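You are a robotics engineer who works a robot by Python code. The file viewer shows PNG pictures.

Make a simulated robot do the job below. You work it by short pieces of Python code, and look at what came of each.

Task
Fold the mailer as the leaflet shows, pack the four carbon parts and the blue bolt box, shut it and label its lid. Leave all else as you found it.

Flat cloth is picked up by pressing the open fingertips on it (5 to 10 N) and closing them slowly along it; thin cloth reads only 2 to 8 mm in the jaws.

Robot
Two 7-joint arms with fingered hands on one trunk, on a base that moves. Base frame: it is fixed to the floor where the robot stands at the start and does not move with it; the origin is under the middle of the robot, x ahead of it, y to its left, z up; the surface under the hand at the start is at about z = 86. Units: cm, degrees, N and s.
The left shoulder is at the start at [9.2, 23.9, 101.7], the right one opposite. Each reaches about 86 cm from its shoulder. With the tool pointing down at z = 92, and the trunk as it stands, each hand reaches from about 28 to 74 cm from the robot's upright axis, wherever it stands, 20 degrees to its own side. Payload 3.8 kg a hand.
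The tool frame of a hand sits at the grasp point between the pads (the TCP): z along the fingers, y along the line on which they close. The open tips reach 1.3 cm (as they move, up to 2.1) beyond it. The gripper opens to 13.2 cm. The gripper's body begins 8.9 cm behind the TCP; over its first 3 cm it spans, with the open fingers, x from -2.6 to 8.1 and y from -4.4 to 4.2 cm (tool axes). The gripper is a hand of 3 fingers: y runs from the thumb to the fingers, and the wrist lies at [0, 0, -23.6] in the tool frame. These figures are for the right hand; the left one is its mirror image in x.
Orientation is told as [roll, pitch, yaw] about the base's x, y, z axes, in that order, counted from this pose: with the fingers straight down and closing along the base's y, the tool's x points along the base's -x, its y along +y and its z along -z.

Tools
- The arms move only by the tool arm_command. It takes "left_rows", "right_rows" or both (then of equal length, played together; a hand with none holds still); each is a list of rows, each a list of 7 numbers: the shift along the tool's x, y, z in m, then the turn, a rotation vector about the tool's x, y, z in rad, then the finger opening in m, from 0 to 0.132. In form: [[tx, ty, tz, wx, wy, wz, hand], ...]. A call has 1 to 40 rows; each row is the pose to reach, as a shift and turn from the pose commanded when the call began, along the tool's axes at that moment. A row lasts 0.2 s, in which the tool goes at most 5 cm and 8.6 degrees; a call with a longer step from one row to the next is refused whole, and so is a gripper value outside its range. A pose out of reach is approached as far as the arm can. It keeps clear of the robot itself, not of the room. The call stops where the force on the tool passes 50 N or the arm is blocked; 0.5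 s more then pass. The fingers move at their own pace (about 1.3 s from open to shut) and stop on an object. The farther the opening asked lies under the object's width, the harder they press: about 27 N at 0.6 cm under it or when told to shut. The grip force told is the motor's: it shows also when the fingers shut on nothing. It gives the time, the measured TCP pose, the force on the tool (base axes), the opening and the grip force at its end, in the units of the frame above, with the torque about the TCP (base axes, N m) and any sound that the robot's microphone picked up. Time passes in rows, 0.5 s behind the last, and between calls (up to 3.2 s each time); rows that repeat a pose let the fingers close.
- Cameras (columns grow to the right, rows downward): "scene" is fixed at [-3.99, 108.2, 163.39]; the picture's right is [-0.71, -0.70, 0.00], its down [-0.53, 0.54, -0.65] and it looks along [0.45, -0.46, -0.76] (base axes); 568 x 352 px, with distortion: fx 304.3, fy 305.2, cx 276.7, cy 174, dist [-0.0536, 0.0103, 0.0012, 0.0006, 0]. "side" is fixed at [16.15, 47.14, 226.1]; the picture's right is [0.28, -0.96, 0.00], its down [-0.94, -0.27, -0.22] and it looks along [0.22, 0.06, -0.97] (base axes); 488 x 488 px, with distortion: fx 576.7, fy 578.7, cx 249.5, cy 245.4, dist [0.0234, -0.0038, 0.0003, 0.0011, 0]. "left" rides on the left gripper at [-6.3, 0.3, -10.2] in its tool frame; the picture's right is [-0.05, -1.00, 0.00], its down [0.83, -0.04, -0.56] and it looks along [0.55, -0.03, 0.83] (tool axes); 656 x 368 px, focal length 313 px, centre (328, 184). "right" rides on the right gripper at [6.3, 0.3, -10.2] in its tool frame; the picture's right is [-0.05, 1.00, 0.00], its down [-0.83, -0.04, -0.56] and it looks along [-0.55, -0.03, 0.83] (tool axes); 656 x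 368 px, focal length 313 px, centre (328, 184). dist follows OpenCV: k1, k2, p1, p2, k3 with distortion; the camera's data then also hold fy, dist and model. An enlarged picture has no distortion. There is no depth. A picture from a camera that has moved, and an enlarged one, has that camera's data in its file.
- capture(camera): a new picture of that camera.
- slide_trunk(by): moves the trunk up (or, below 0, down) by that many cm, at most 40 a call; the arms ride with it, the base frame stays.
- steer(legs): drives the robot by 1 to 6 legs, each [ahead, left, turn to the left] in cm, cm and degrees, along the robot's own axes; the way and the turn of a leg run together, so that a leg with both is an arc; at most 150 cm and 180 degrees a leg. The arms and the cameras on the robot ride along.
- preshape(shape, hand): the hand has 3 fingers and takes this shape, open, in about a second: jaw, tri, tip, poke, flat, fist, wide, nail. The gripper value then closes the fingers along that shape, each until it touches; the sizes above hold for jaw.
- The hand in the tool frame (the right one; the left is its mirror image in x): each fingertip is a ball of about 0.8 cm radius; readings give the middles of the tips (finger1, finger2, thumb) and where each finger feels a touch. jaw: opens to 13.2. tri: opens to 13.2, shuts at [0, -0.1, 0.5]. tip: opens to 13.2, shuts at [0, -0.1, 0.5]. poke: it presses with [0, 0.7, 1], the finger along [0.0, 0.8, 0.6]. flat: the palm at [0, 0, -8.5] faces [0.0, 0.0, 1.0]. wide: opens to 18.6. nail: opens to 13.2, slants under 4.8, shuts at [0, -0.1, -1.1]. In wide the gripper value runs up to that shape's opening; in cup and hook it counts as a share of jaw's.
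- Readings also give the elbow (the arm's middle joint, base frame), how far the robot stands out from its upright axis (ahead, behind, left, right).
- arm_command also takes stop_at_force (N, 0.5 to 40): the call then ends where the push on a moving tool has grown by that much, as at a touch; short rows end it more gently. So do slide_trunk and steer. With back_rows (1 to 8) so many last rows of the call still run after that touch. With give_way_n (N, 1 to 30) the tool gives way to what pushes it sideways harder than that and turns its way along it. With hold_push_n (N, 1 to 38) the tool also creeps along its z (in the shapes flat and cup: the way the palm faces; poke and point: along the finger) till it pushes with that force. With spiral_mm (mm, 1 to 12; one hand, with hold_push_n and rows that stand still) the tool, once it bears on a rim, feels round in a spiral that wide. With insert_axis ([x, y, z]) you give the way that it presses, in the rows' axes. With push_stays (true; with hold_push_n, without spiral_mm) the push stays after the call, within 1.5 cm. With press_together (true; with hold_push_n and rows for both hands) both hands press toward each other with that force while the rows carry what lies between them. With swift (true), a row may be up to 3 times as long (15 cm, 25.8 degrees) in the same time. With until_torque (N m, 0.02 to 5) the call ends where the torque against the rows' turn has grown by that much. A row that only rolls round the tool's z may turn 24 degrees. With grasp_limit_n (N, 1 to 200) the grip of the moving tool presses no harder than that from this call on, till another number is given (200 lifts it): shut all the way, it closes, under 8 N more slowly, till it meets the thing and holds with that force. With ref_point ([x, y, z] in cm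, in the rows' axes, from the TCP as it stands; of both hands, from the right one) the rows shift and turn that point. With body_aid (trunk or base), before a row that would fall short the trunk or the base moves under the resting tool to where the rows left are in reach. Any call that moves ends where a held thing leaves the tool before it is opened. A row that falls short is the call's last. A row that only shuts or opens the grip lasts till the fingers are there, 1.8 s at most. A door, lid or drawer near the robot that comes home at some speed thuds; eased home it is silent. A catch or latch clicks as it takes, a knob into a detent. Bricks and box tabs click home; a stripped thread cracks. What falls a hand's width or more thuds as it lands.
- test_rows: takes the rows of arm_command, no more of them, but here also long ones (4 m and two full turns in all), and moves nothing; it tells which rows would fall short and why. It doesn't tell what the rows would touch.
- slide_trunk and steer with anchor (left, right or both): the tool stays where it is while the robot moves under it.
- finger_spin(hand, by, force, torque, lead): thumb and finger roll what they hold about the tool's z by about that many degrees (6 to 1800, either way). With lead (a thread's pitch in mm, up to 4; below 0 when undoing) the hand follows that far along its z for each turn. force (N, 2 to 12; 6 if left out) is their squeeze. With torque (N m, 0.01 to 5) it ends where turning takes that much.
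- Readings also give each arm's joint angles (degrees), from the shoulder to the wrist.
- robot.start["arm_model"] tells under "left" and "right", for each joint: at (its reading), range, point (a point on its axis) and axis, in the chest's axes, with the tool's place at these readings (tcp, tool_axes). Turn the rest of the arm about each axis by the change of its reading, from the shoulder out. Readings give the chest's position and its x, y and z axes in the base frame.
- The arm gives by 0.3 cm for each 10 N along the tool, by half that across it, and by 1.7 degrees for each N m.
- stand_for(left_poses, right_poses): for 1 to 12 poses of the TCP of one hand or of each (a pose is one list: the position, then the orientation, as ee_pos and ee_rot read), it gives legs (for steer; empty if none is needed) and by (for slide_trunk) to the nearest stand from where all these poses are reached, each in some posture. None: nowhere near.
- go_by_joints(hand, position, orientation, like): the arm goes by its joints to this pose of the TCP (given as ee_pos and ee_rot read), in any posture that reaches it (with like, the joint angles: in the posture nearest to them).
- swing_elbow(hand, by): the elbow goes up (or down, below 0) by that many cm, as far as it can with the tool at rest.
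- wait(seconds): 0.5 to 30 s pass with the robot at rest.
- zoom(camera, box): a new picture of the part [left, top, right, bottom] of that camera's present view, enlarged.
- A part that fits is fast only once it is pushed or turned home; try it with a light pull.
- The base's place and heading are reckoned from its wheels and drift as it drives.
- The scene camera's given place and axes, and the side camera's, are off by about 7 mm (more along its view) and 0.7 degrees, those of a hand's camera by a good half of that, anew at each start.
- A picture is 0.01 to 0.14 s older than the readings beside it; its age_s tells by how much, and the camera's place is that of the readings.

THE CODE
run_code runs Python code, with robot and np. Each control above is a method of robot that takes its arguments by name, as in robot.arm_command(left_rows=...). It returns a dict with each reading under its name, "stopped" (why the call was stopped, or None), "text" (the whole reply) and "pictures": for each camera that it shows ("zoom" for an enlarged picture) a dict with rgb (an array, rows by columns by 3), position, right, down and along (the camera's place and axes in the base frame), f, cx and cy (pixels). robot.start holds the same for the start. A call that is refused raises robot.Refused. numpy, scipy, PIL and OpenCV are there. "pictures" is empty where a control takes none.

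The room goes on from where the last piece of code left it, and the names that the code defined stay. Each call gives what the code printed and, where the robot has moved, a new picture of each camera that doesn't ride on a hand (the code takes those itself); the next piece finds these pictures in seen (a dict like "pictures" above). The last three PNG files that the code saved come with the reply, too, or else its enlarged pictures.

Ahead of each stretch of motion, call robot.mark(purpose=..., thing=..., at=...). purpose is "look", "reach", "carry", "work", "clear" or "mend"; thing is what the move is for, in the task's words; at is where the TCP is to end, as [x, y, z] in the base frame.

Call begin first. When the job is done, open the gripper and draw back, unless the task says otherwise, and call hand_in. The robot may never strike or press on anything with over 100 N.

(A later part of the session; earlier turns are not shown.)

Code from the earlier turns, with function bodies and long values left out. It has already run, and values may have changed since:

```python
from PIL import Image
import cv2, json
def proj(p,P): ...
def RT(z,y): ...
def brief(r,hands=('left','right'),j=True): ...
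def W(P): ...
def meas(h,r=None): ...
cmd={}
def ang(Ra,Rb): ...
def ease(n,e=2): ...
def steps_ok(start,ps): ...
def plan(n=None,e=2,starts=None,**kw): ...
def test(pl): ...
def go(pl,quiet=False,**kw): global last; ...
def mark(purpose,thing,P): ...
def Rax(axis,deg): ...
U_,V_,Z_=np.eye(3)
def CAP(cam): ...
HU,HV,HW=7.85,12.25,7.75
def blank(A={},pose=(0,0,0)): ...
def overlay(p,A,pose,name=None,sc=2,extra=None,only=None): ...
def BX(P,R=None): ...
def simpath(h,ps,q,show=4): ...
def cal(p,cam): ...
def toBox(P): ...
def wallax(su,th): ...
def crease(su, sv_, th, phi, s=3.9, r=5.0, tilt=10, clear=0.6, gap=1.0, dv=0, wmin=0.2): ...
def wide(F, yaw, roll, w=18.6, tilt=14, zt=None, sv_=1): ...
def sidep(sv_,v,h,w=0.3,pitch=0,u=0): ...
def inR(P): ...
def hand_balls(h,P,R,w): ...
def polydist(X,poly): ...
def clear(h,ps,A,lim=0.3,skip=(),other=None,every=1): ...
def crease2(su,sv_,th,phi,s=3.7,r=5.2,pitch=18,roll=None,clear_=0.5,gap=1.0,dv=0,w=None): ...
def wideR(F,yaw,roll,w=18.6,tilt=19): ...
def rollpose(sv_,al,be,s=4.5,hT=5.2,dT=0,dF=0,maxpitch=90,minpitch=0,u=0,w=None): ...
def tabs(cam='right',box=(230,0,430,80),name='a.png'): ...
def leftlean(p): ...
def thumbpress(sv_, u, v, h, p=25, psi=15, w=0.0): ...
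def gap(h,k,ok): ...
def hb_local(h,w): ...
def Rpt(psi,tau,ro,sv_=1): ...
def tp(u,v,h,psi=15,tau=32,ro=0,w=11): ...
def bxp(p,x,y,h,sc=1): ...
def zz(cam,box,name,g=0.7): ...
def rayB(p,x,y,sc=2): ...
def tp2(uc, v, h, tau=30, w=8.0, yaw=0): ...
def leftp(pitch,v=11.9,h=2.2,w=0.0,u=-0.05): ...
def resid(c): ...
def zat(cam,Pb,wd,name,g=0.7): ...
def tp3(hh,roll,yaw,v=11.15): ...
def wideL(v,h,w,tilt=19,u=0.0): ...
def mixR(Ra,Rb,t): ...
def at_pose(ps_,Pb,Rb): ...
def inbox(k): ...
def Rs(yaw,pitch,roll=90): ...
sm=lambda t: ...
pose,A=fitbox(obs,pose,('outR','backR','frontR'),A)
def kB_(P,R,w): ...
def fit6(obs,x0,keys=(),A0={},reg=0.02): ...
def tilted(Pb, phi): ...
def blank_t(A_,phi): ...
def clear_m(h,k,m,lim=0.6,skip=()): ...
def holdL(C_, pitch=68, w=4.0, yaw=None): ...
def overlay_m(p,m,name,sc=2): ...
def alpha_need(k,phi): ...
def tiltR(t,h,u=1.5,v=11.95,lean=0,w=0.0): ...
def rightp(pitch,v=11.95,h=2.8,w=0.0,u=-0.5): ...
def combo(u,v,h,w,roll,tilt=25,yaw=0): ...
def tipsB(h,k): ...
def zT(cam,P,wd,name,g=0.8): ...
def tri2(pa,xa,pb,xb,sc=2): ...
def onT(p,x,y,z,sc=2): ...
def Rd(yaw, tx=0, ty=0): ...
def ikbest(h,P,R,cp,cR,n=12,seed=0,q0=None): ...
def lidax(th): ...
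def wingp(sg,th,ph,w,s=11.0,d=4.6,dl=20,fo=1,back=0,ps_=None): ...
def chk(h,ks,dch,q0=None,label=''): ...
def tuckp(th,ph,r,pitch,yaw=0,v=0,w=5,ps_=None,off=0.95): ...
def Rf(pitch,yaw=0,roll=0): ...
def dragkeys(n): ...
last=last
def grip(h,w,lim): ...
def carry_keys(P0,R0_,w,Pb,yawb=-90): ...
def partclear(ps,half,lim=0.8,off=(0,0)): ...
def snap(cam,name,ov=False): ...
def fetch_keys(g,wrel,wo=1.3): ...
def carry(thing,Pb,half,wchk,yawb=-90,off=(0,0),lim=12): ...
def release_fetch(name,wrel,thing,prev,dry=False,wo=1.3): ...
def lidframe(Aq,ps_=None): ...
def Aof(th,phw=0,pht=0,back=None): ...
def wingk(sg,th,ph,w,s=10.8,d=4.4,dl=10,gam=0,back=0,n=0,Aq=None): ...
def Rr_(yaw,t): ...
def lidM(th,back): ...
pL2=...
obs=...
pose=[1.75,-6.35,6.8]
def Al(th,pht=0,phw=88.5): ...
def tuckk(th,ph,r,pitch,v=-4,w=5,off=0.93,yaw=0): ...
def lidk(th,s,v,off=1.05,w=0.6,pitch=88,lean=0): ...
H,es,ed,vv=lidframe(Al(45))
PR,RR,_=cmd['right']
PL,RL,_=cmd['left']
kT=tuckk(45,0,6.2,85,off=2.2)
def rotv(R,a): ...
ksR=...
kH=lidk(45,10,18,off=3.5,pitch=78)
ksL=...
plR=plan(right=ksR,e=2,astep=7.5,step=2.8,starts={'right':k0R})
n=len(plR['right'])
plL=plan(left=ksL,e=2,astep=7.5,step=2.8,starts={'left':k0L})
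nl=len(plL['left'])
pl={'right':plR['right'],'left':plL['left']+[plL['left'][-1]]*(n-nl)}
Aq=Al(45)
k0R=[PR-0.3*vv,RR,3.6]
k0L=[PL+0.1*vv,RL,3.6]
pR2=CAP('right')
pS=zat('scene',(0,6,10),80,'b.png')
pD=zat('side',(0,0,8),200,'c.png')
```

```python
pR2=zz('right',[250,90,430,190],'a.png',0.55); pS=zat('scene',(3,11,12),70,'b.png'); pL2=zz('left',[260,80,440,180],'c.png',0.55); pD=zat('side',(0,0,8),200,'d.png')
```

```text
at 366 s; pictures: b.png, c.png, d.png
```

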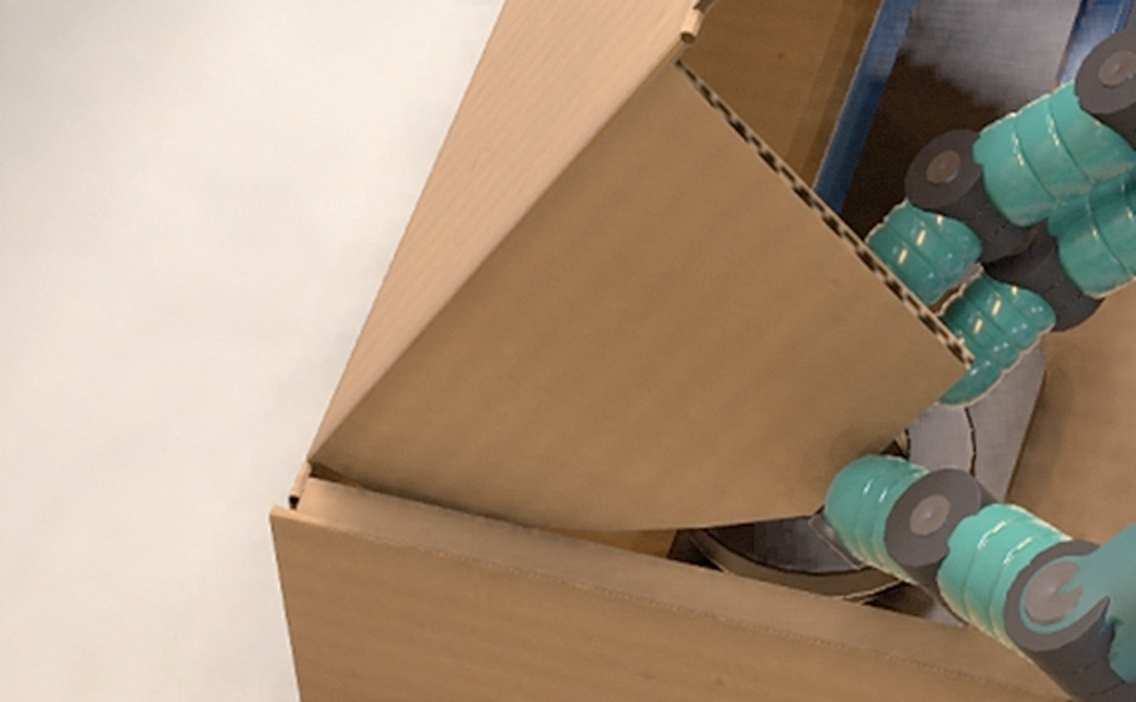

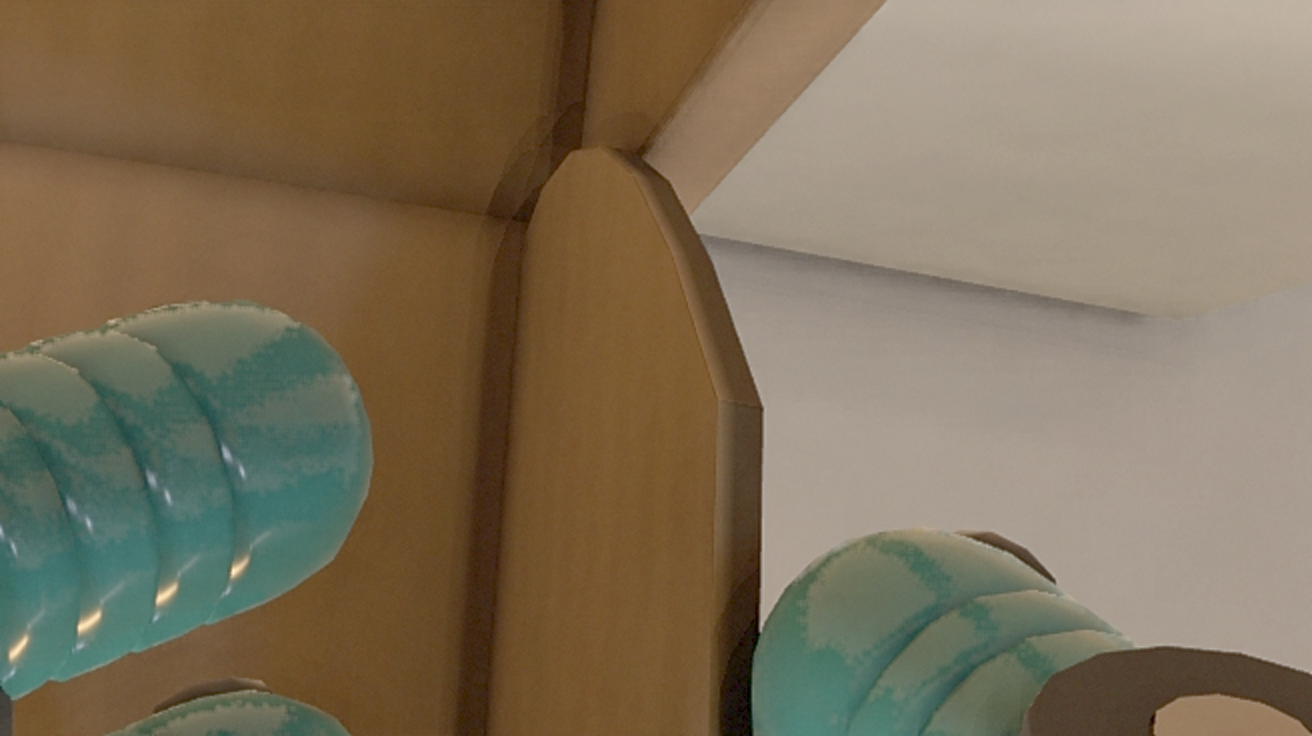

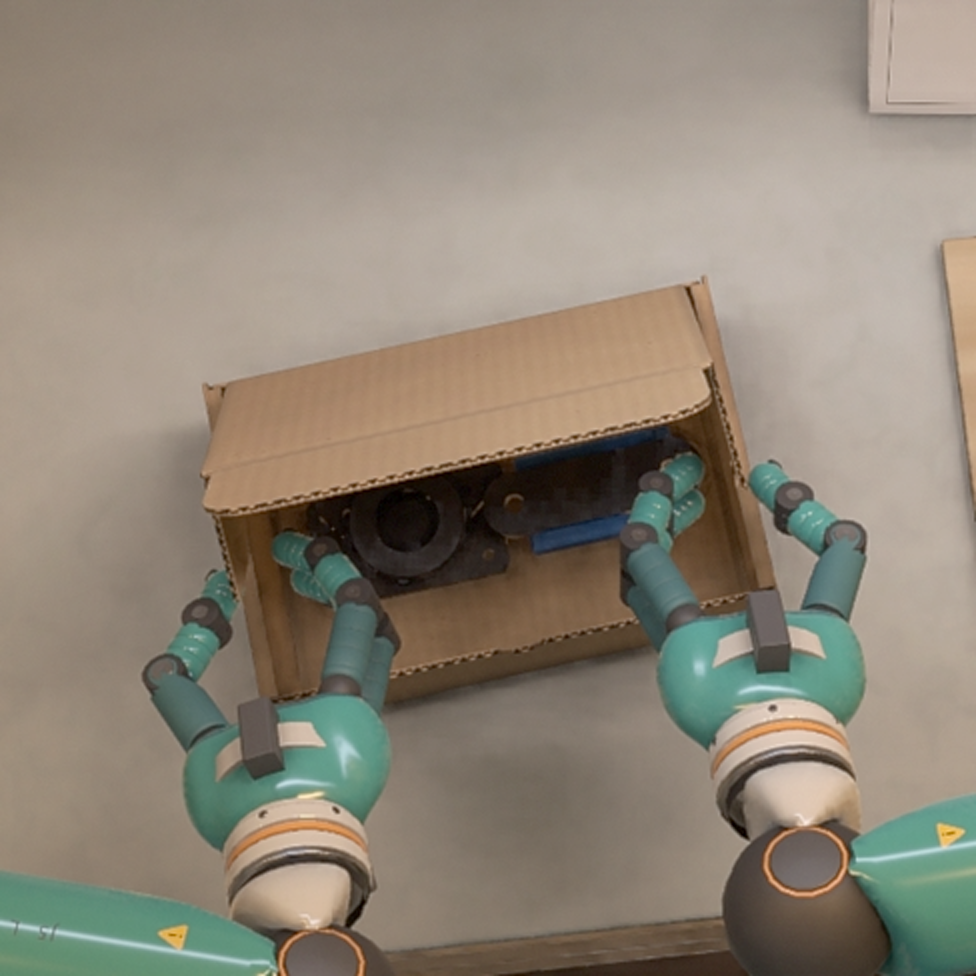

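View a.png

```text
The path a.png is not an absolute path, it should start with `/`. Maybe you meant /a.png?
```

```python
import os; print(os.getcwd())
pRf=CAP('right'); pLf=CAP('left')
obs=[(pD,'lid',1,203,473,2),(pD,'lid',2,710,366,2),(pD,'outL',1,203,384,2),(pD,'outR',1,705,278,2),(pD,'lid',0,226,382,2),(pD,'lid',3,686,284,2),(pD,'front',2,775,590,2),(pD,'wingL',5,232,592,2),(pD,'wingR',5,744,485,2),
(pS,'lid',1,688,38,2),(pS,'wingL',5,968,363,2),(pS,'wingL',4,815,514,2),(pS,'lid',0,310,460,2),(pS,'wingL',6,679,62,2),(pL2,'wingL',4,740,403,2),(pRf,'wingR',4,620,312,2),(pRf,'wingR',5,634,562,2),(pRf,'wingR',6,714,690,2),(pRf,'front',2,452,85,2)]
x=fit6(obs,pose,('back','lid','wingL','wingR','front'),Al(65),reg=1)
zz('right',[250,90,430,190],'a.png',0.55);
```

```text
/workdir/runs/start0
pose [ 1.84 -6.35  6.9 ] about u -0.06 about v 0.01 dz 0.01 {'back': 90.4, 'lid': 27.5, 'wingL': 84.6, 'wingR': 86.6, 'front': 91.0} res cm [0.12 0.22 0.16 0.11 0.18 0.18 0.25 0.38 0.08 0.14 0.06 0.1  0.07 0.26
 0.24 0.14 0.15 0.28 0.21]
at 366 s; pictures: a.png
```

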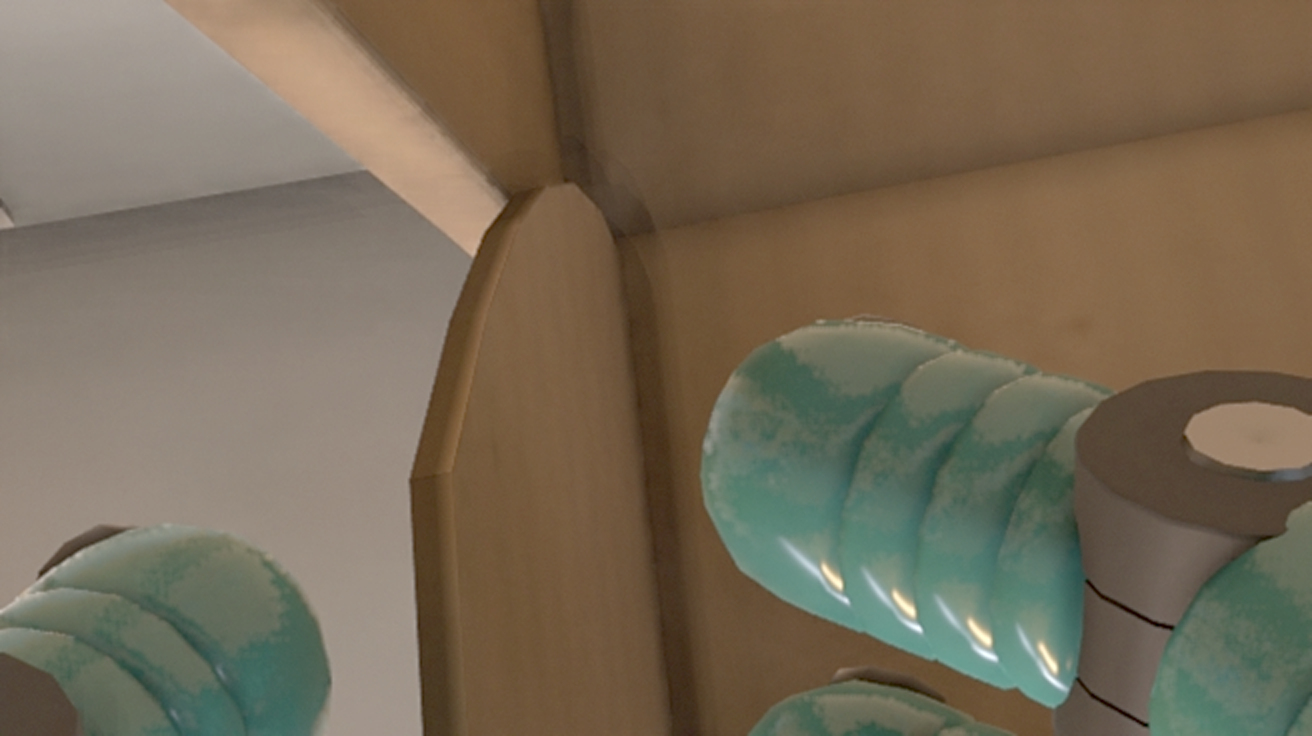

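```python
pose=[1.82,-6.35,6.9]
def Al(th,pht=0,phw=None):
    phw=phw if phw is not None else float(np.interp(th,[45,62],[88,85.3]))
    return dict(A,back=90.4,lid=180-th-90.4,wingL=phw,wingR=phw,tuck=pht)
def sd(th,X):
    H,es,ed,vv=lidframe(Al(th)); return np.array([(X-H)@es,(X-H)@ed,(X-H)@vv]).round(2)
PR,RR,_=cmd['right']; PL,RL,_=cmd['left']
print('L upper finger now',sd(62,PL+RL@np.array([1.2,2.6,.5])),'meas off',meas('left')[0]-PL, meas('right')[0]-PR)
H,es,ed,vv=lidframe(Al(62)); H2,es2,ed2,_=lidframe(Al(58))
wL=2.4; X=H2+10.3*es2+7.65*ed2+11.6*vv
kW=[X-RL@np.array([1.2,wL/2+0.8,0.5]),RL,wL]
ksL=[[kW[0]-2.4*vv,RL,3.2],kW]
kT=tuckk(62,0,6.0,78,v=-2,off=1.6)
def Rmid(t): return mixR(RR,kT[1],t)
ksR=[[PR-RR[:,2]*2.5+0.6*ed,rotv(RR,4),3.4],[BX((-8.3,-10.3,16.5)),mixR(rotv(RR,16),kT[1],0.1),3.4],[BX((-10,-8,23)),Rmid(0.5),4],[BX((-8.2,-4.5,29.2)),Rmid(0.85),5],[kT[0]+3.0*es+[0,0,0.2],kT[1],5],kT]
plR=plan(right=ksR,e=2,astep=7.5,step=2.8); n=len(plR['right'])
plL=plan(left=ksL,e=2,step=1.2); nl=len(plL['left'])
pl={'right':plR['right'],'left':plL['left']+[plL['left'][-1]]*(n-nl)}; print(n,nl)
Aq=Al(62)
clear('right',pl['right'],Aq,lim=0.7,other=pl['left']); clear('left',pl['left'][:nl],Aq,lim=0.7)
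q=simpath('right',pl['right'],np.array(last['right_joint angles']),3); simpath('left',pl['left'][:nl],np.array(last['left_joint angles']),3)
# the fold itself
def foldkeys(n):
    out=[];As=[]
    for t in ease(n,2):
        ph=-6+101*t; th=float(np.interp(ph,[-6,10,95],[62,58,58])); pit=float(np.interp(ph,[-6,30,95],[78,70,36])); r_=float(np.interp(ph,[0,95],[6.0,5.4]))
        out.append(tuckk(th,max(ph,0),r_,pit,v=-2,off=float(np.interp(ph,[-6,0,70,95],[1.6,0.8,0.8,0.85])))); As.append(Al(th,max(ph,0)))
    return out,As
fk_,As=foldkeys(14); print(steps_ok(kT,fk_))
clear('right',fk_,As,lim=0.7,other=kW,skip=('tuck',)); clear('left',[kW]*14,As,lim=0.7,skip=('wingL',)); simpath('right',fk_,q,3)
print([gap('right',k,kW) for k in fk_[::3]+fk_[-1:]])
r=test(pl)
```

```text
L upper finger now [9.38 5.53 8.35] meas off [-0.07  0.17  0.02] [ 0.   -0.04 -0.07]
17 7
right 16 [-4.1 -2.  27.2] ['tuck/f1tip 0.7']
left 6 [-5.3 13.5 11.5] ['wingL/f2tip 0.6']
0 [ -1.2 -17.3  98.6] [109.  67. -78. 137.  37. -85.  15.] 0.0 elbow [-22. -48. 116.]
3 [ -5.  -17.6 102.3] [125.  70. -79. 133.  69. -84.  15.] 0.0 elbow [-23. -48. 122.]
6 [ -6.8 -16.6 106.7] [135.  66. -79. 128.  82. -90.  35.] 0.0 elbow [-23. -45. 126.]
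9 [ -7.  -14.6 111.3] [142.  61. -79. 115.  95. -94.  48.] 0.0 elbow [-23. -42. 129.]
12 [ -5.8 -11.8 115.4] [145.  54. -79.  95. 107. -98.  55.] 0.0 elbow [-23. -38. 131.]
15 [ -2.5  -8.9 114.6] [142.  47. -80.  80. 110. -97.  58.] 0.0 elbow [-21. -35. 129.]
16 [ -2.1  -8.8 113.4] [141.  47. -80.  81. 109. -96.  59.] 0.0 elbow [-20. -35. 129.]
0 [-2.7  4.  98.5] [129.  53. -98. 134.  45. -95.  37.] 0.0 elbow [-18.  29. 123.]
3 [-4.9  4.  97.8] [ 133.   51. -103.  138.   47.  -95.   44.] 0.0 elbow [-18.  27. 124.]
6 [-5.1  6.4 97.8] [ 131.   56. -102.  141.   44.  -96.   42.] 0.0 elbow [-19.  30. 124.]
True
0 [ -2.6  -8.9 113.1] [141.  48. -79.  84. 109. -95.  60.] 0.0 elbow [-21. -36. 129.]
3 [ -5.6  -9.3 110.8] [139.  53. -77. 100. 104. -92.  70.] 0.0 elbow [-21. -38. 128.]
6 [ -6.7  -9.4 108. ] [136.  57. -76. 115.  92. -87.  82.] 0.0 elbow [-21. -40. 127.]
9 [ -6.6  -9.4 104.9] [132.  57. -78. 128.  74. -86.  95.] 0.0 elbow [-20. -41. 125.]
12 [ -5.6  -9.3 102.4] [128.  55. -84. 135.  54. -89. 106.] 0.0 elbow [-19. -40. 123.]
13 [ -5.4  -9.2 102.1] [127.  54. -85. 136.  51. -89. 107.] 0.0 elbow [-19. -40. 122.]
[(np.float64(12.91), 'thtip', 'f2pip'), (np.float64(11.5), 'thtip', 'f2pip'), (np.float64(9.41), 'cam', 'wrist'), (np.float64(5.84), 'cam', 'cuff'), (np.float64(3.34), 'cam', 'palm'), (np.float64(3.06), 'cam', 'palm')]
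17 rows: every row is in reach
left fingertips at the last pose, as now bent (base frame): [[27.1, 73.4, 96.7], [28.0, 74.3, 98.7], [24.7, 78.0, 97.4]]
right fingertips at the last pose, as now bent (base frame): [[36.0, 64.7, 113.3], [37.2, 62.7, 113.4], [32.2, 61.3, 112.4]]
at 366 s; pictures: scene, side
```

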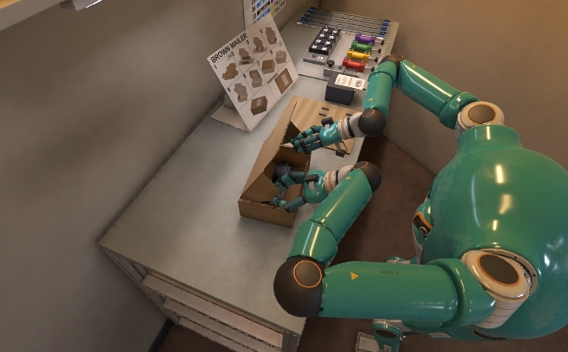

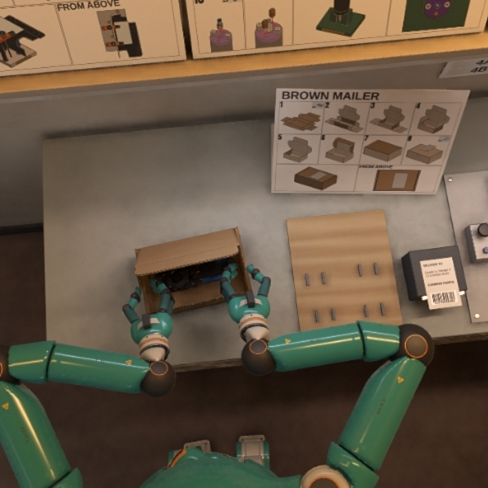

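```python
cmd['left'][0]=cmd['left'][0]+np.array([-0.05,0.14,0.0])
VT=-3.5
kT=tuckk(62,0,6.0,78,v=VT,off=1.7)
ksR=[[PR-RR[:,2]*2.5+0.6*ed,rotv(RR,4),3.4],[BX((-8.3,-10.3,16.5)),mixR(rotv(RR,16),kT[1],0.1),3.4],[BX((-10,-8.5,23)),Rmid(0.5),4],[BX((-8.2,-5.5,29.2)),Rmid(0.85),5],[kT[0]+3.0*es+[0,0,0.2],kT[1],5],kT]
plR=plan(right=ksR,e=2,astep=7.5,step=2.6); n=len(plR['right'])
plL=plan(left=ksL,e=2,step=1.0); nl=len(plL['left'])
pl={'right':plR['right'],'left':plL['left']+[plL['left'][-1]]*(n-nl)}
clear('right',pl['right'],Aq,lim=0.8,other=pl['left'])
mark('reach','mailer',kT[0]); r=go(pl)
for h in ('left','right'): print(h,'off',meas(h)[0]-cmd[h][0],ang(meas(h)[1],cmd[h][1]))
pR2=CAP('right'); overlay(pR2,Aq,pose,'a.png'); pL2=CAP('left'); overlay(pL2,Aq,pose,'b.png'); pS=zat('scene',(0,6,13),110,'c.png')
```

```text
right 16 [-4.1 -3.5 27.2] ['tuck/f1tip 0.8']
t 369.6 stopped: None
left B [-5.11  6.2  97.92] rot [9.1, 57.4, -139.7] F [-0.3, -0.2, -0.7] T [0.01, 0.0, 0.04] w 2.38 gf 0.1 ('q', [113.5, 56.6, -85.3, 141.1, 38.7, -105.1, 31.4])
right B [ -1.85 -10.28 113.51] rot [11.8, -0.2, -60.8] F [0.3, 0.3, -0.2] T [0.01, -0.04, 0.02] w 5.03 gf 0.2 ('q', [133.7, 47.7, -70.4, 82.3, 102.9, -101.3, 59.3])
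  > left joints allow a turn about the tool's z of: [250.0, -150.0]
  > right joints allow a turn about the tool's z of: [120.0, -230.0]
left off [-0.01 -0.16  0.15] 0.43326077128442436
right off [-0.06  0.03  0.06] 0.28751559288944967
at 370 s; pictures: scene, side, a.png, b.png, c.png
```

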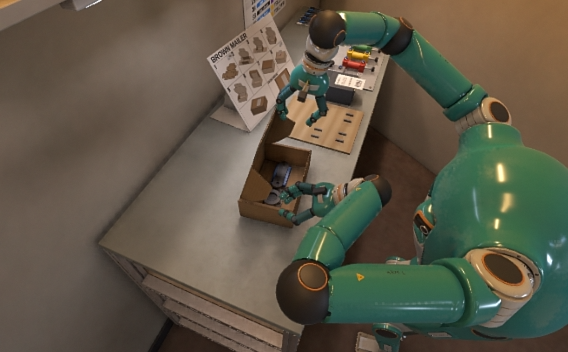

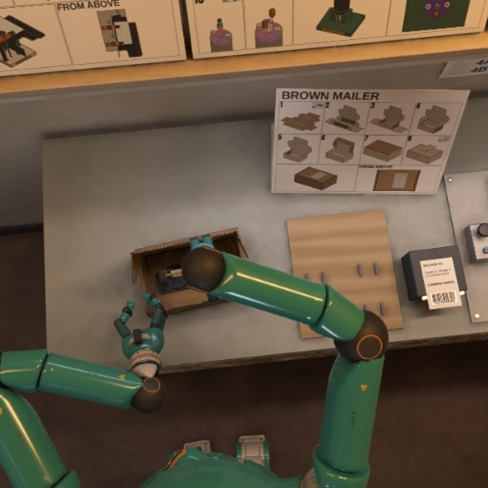

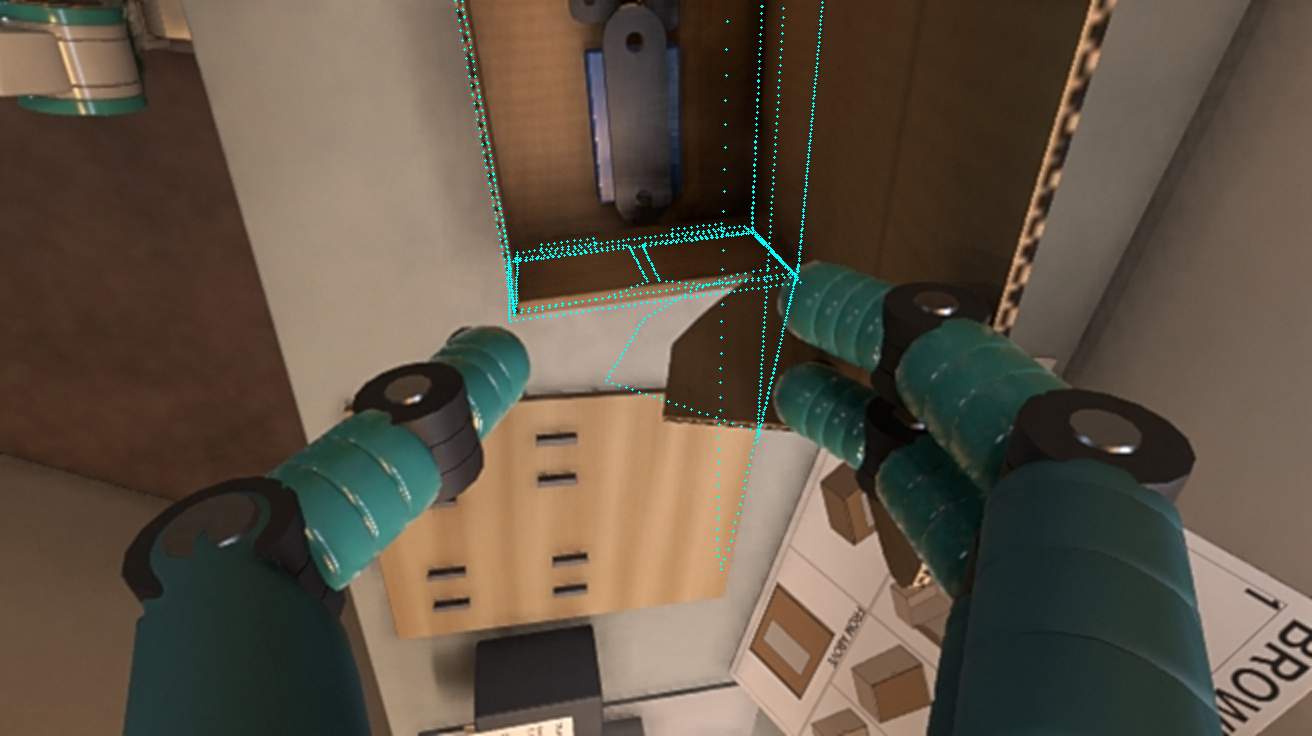

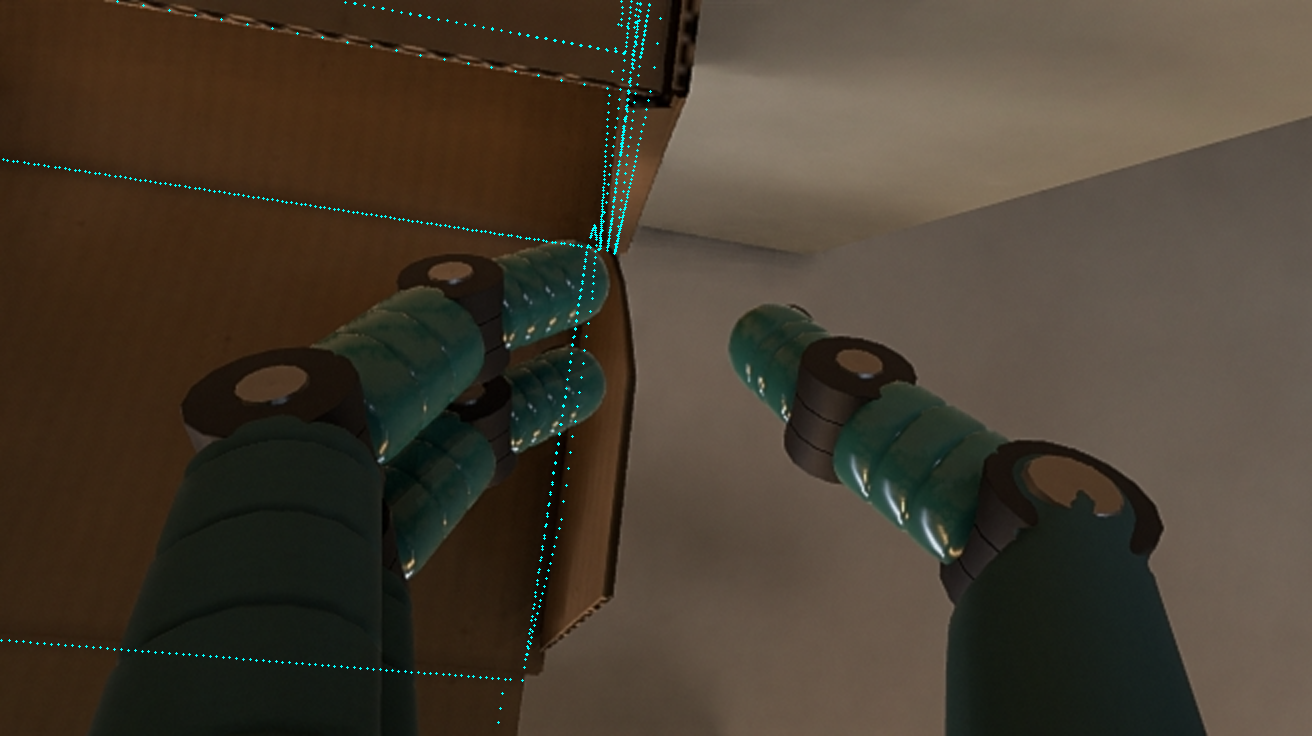

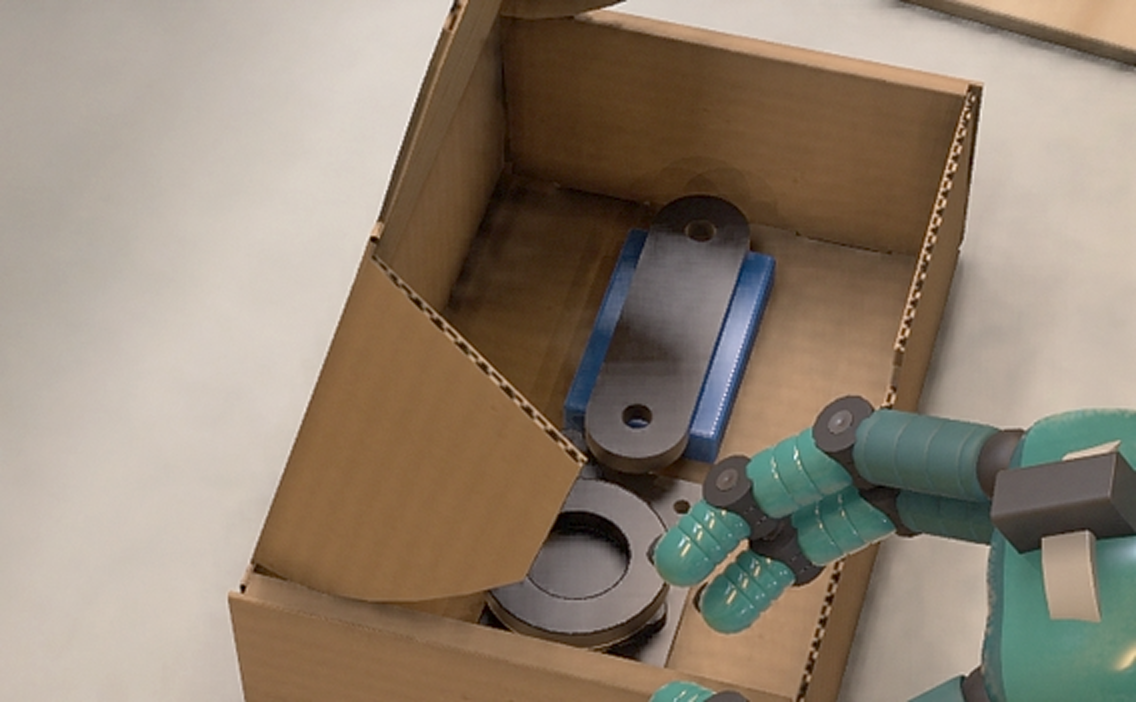

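```python
pS=zat('scene',(3,0,22),120,'a.png'); pS2=zat('scene',(4,11,10),50,'b.png'); pD=zat('side',(2,0,10),200,'c.png'); pL2=CAP('left'); pR2=CAP('right')
print(last.get('right_touch'),last.get('left_touch'))
```

```text
None None
at 370 s; pictures: a.png, b.png, c.png
```

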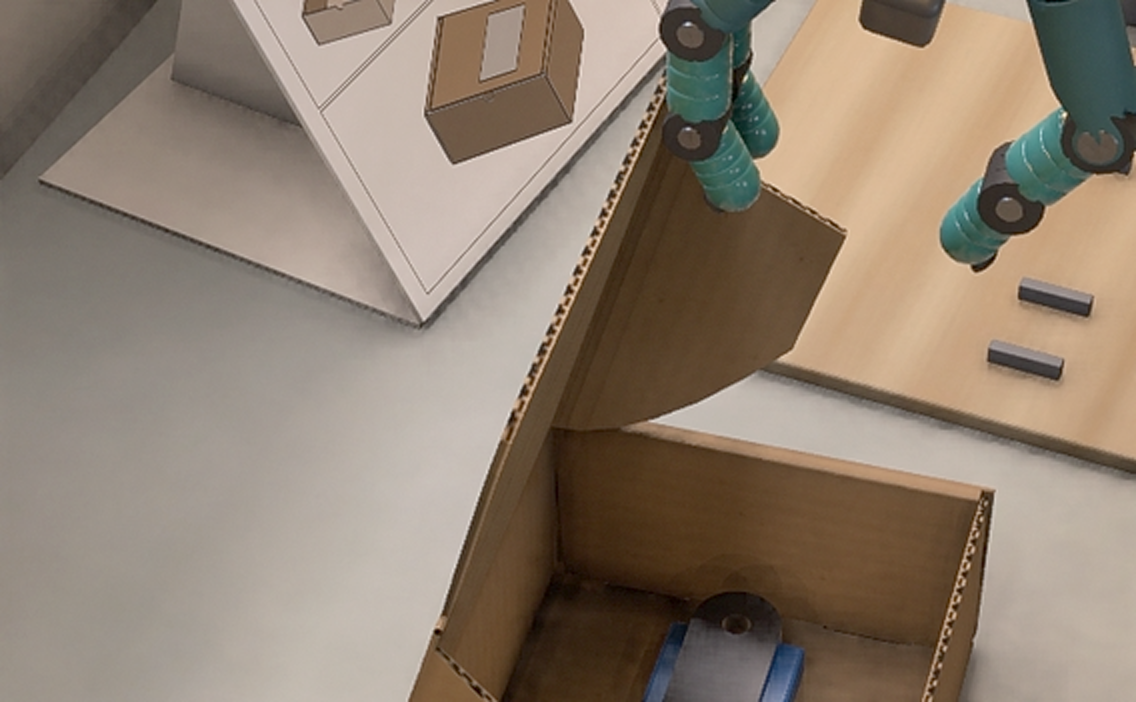

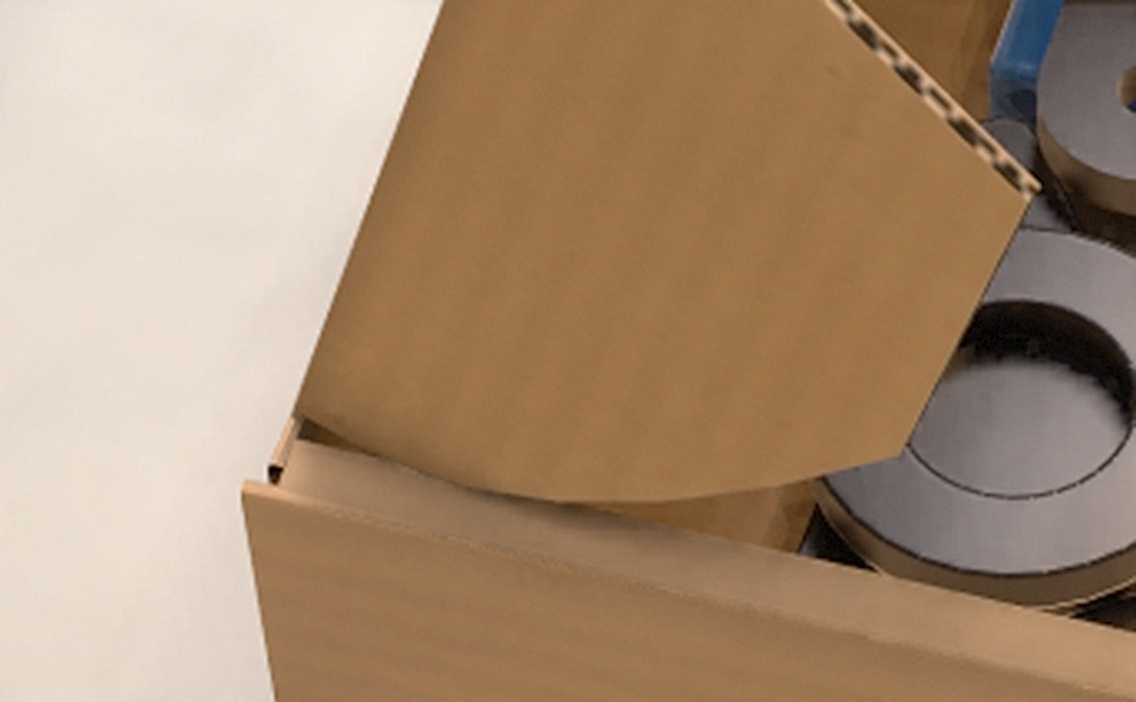

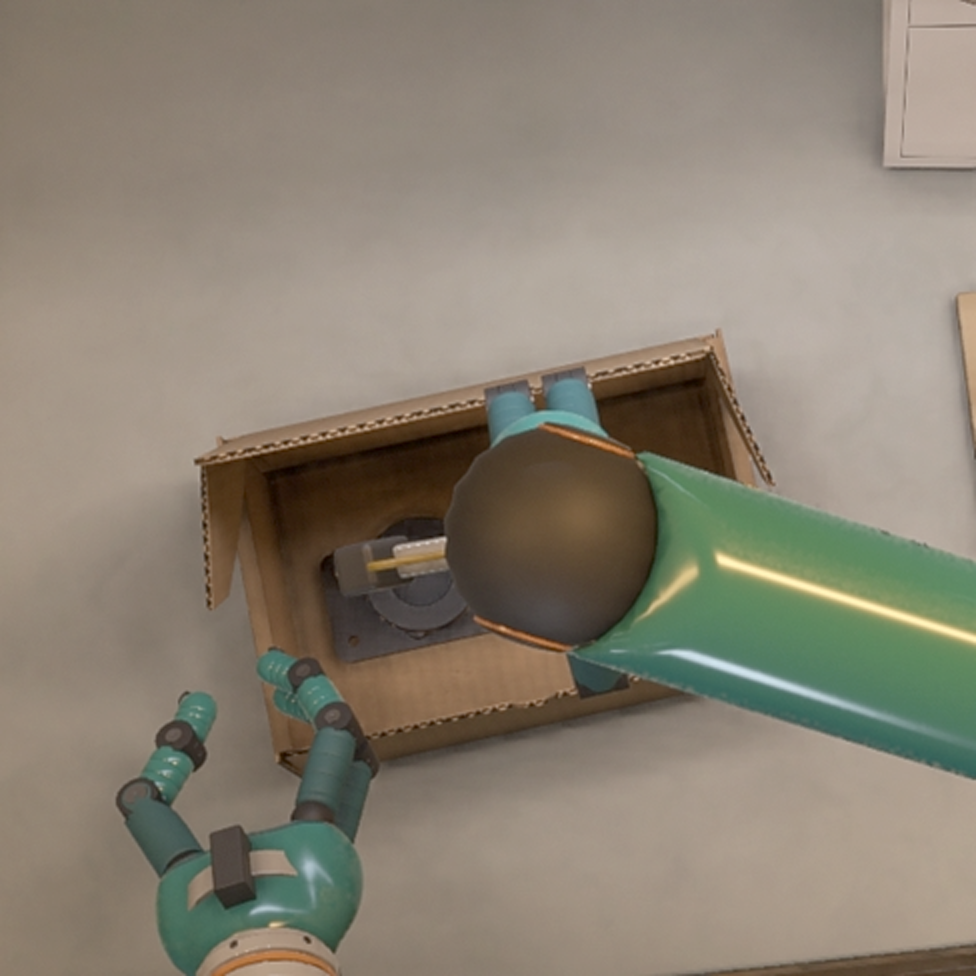

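```python
obs=[(pD,'lid',1,196,461,2),(pD,'outR',1,719,330,2),(pD,'wingL',5,210,606,2),(pD,'wingR',5,772,486,2),(pD,'wingL',6,203,467,2),(pD,'front',1,283,756,2),
(pS,'lid',1,439,632,2),(pS,'wingR',5,844,232,2),(pS,'wingR',4,793,349,2),(pS,'front',2,988,492,2),(pS2,'wingL',5,1034,190,2),(pS2,'wingL',4,901,454,2),(pS2,'lid',0,299,414,2),
(pL2,'wingL',4,633,378,2),(pL2,'wingL',5,610,598,2),(pL2,'lid',1,538,672,2),(pR2,'wingR',5,665,418,2),(pR2,'wingR',4,672,345,2),(pL2,'front',1,668,100,2)]
x=fit6(obs,pose,('back','lid','wingL','wingR','front'),Al(73),reg=1)
```

```text
pose [ 1.8  -6.19  6.91] about u 0.06 about v 0.01 dz 0.01 {'back': 90.5, 'lid': 16.1, 'wingL': 76.3, 'wingR': 77.3, 'front': 91.0} res cm [0.04 0.18 0.39 0.13 0.41 0.07 0.02 0.03 0.12 0.19 0.13 0.02 0.05 0.16
 0.23 0.25 0.2  0.2  0.48]
at 370 s; pictures: none, as the robot has not moved
```

```python
pose=[1.8,-6.19,6.9]
def Al(th,pht=0,phw=None):
    phw=phw if phw is not None else float(np.interp(th,[45,62,68,73.4],[88,85.3,82,76.7]))
    return dict(A,back=90.4,lid=180-th-90.4,wingL=phw,wingR=phw,tuck=pht)
im=overlay(pL2,Al(73.4),pose,only=('wingL','lid','front','outL','inL')); P,R=meas('left')
im=np.clip((im/255.)**0.6*255,0,255).astype('uint8').copy()
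for t in last['left_fingertips']:
    X=W(P+R@np.array(t)); q=(proj(pL2,X)+.5)*2-.5; rr=0.8/((X-pL2['position'])@pL2['along'])*pL2['f']*2
    cv2.circle(im,tuple(int(round(v)) for v in q),int(rr),(255,255,0),1); print(t,sd(58,P+R@np.array(t)))
Image.fromarray(im).save('a.png')
P,R=meas('right'); print([sd(73.4,P+R@np.array(t)) for t in last['right_fingertips']])
overlay(pR2,Al(73.4),pose,'b.png',only=('wingR','lid','front','outR','tuck'));
```

```text
[-1.2, 2.05, 0.46] [ 9.45  9.77 10.97]
[1.25, 2.07, 0.48] [10.5   7.56 11.21]
[0.05, -2.1, 0.41] [ 9.87  9.07 15.23]
[array([21.21,  2.61, -2.39]), array([21.41,  2.58, -4.81]), array([22.  ,  9.29, -3.64])]
at 370 s; pictures: a.png, b.png
```

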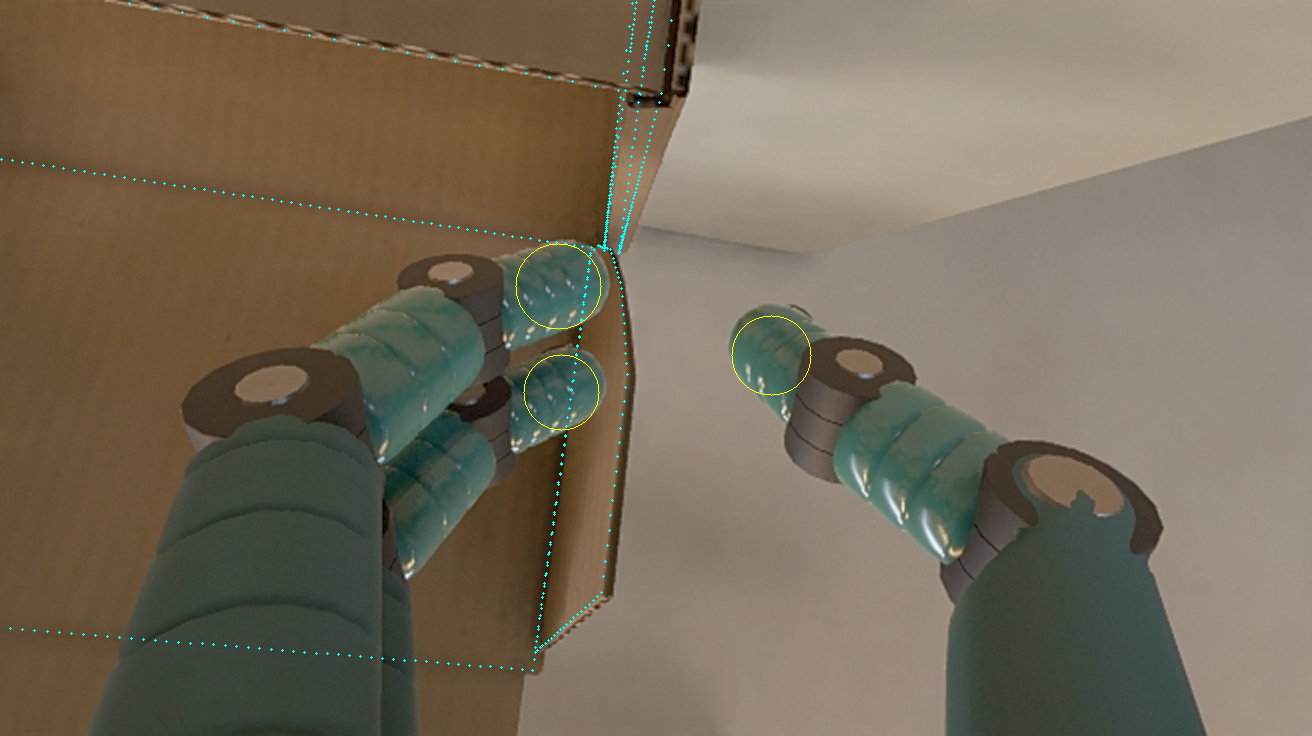

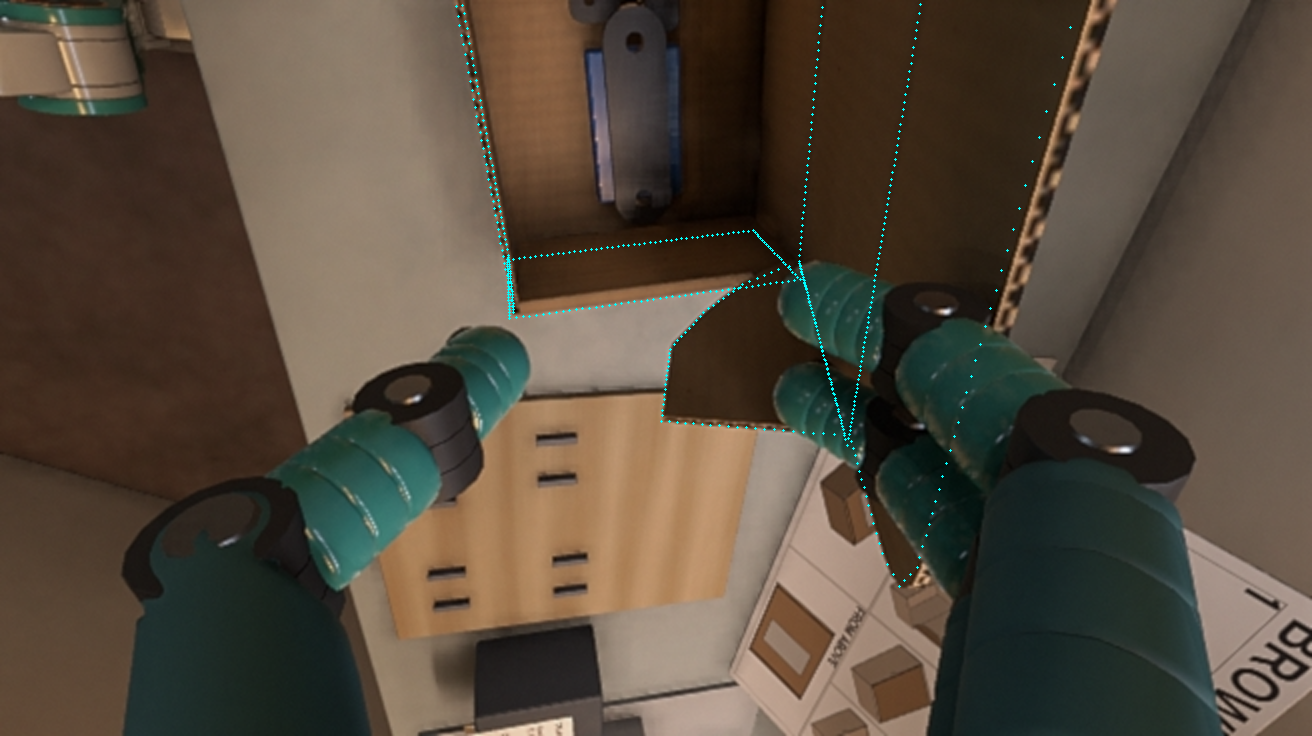

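```python
H,es,ed,vv=lidframe(Al(74.2)); PR,RR,_=cmd['right']; PL,RL,wL=cmd['left']
kB=tuckk(74.2,0,6.0,78,v=VT,off=1.35)
ksR=[[PR+2.6*es+0.15*ed,RR,5],[PR+3.5*es-1.4*ed,RR,5],[kB[0]+2.6*es,kB[1],5],kB]
plR=plan(right=ksR,e=2,step=1.8); n=len(plR['right'])
kW=[PL+0.7*vv,RL,wL]; plL=plan(left=[kW],n=3)
pl={'right':plR['right'],'left':plL['left']+[kW]*(n-3)}
print(n); clear('right',pl['right'],Al(74.2),lim=0.5,other=pl['left']); r=test(pl)
if 'every row is in reach' in r['text']:
    mark('mend','mailer',kB[0]); r=go(pl,quiet=True); brief(r,('right',))
    pR2=CAP('right'); overlay(pR2,Al(74.2),pose,'a.png',only=('wingR','lid','front','outR','tuck')); zat('scene',(3,0,22),120,'b.png')
```

```text
8
right 7 [-0.1 -3.5 28.5] ['tuck/f2tip 0.4']
8 rows: every row is in reach
left fingertips at the last pose, as now bent (base frame): [[26.7, 74.1, 96.7], [27.7, 75.0, 98.7], [24.9, 77.9, 97.4]]
right fingertips at the last pose, as now bent (base frame): [[41.2, 66.1, 114.9], [42.3, 64.0, 114.9], [36.0, 61.8, 113.6]]
t 371.6 stopped: None
right B [  2.19  -9.72 114.66] rot [11.9, -0.1, -60.9] F [-0.1, 0.9, 0.2] T [0.03, 0.01, 0.0] w 5.03 gf 0.0 ('q', [136.2, 42.4, -72.2, 68.2, 101.3, -102.3, 50.7])
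  > left joints allow a turn about the tool's z of: [250.0, -150.0]
  > right joints allow a turn about the tool's z of: [120.0, -220.0]
at 372 s; pictures: scene, side, a.png, b.png
```

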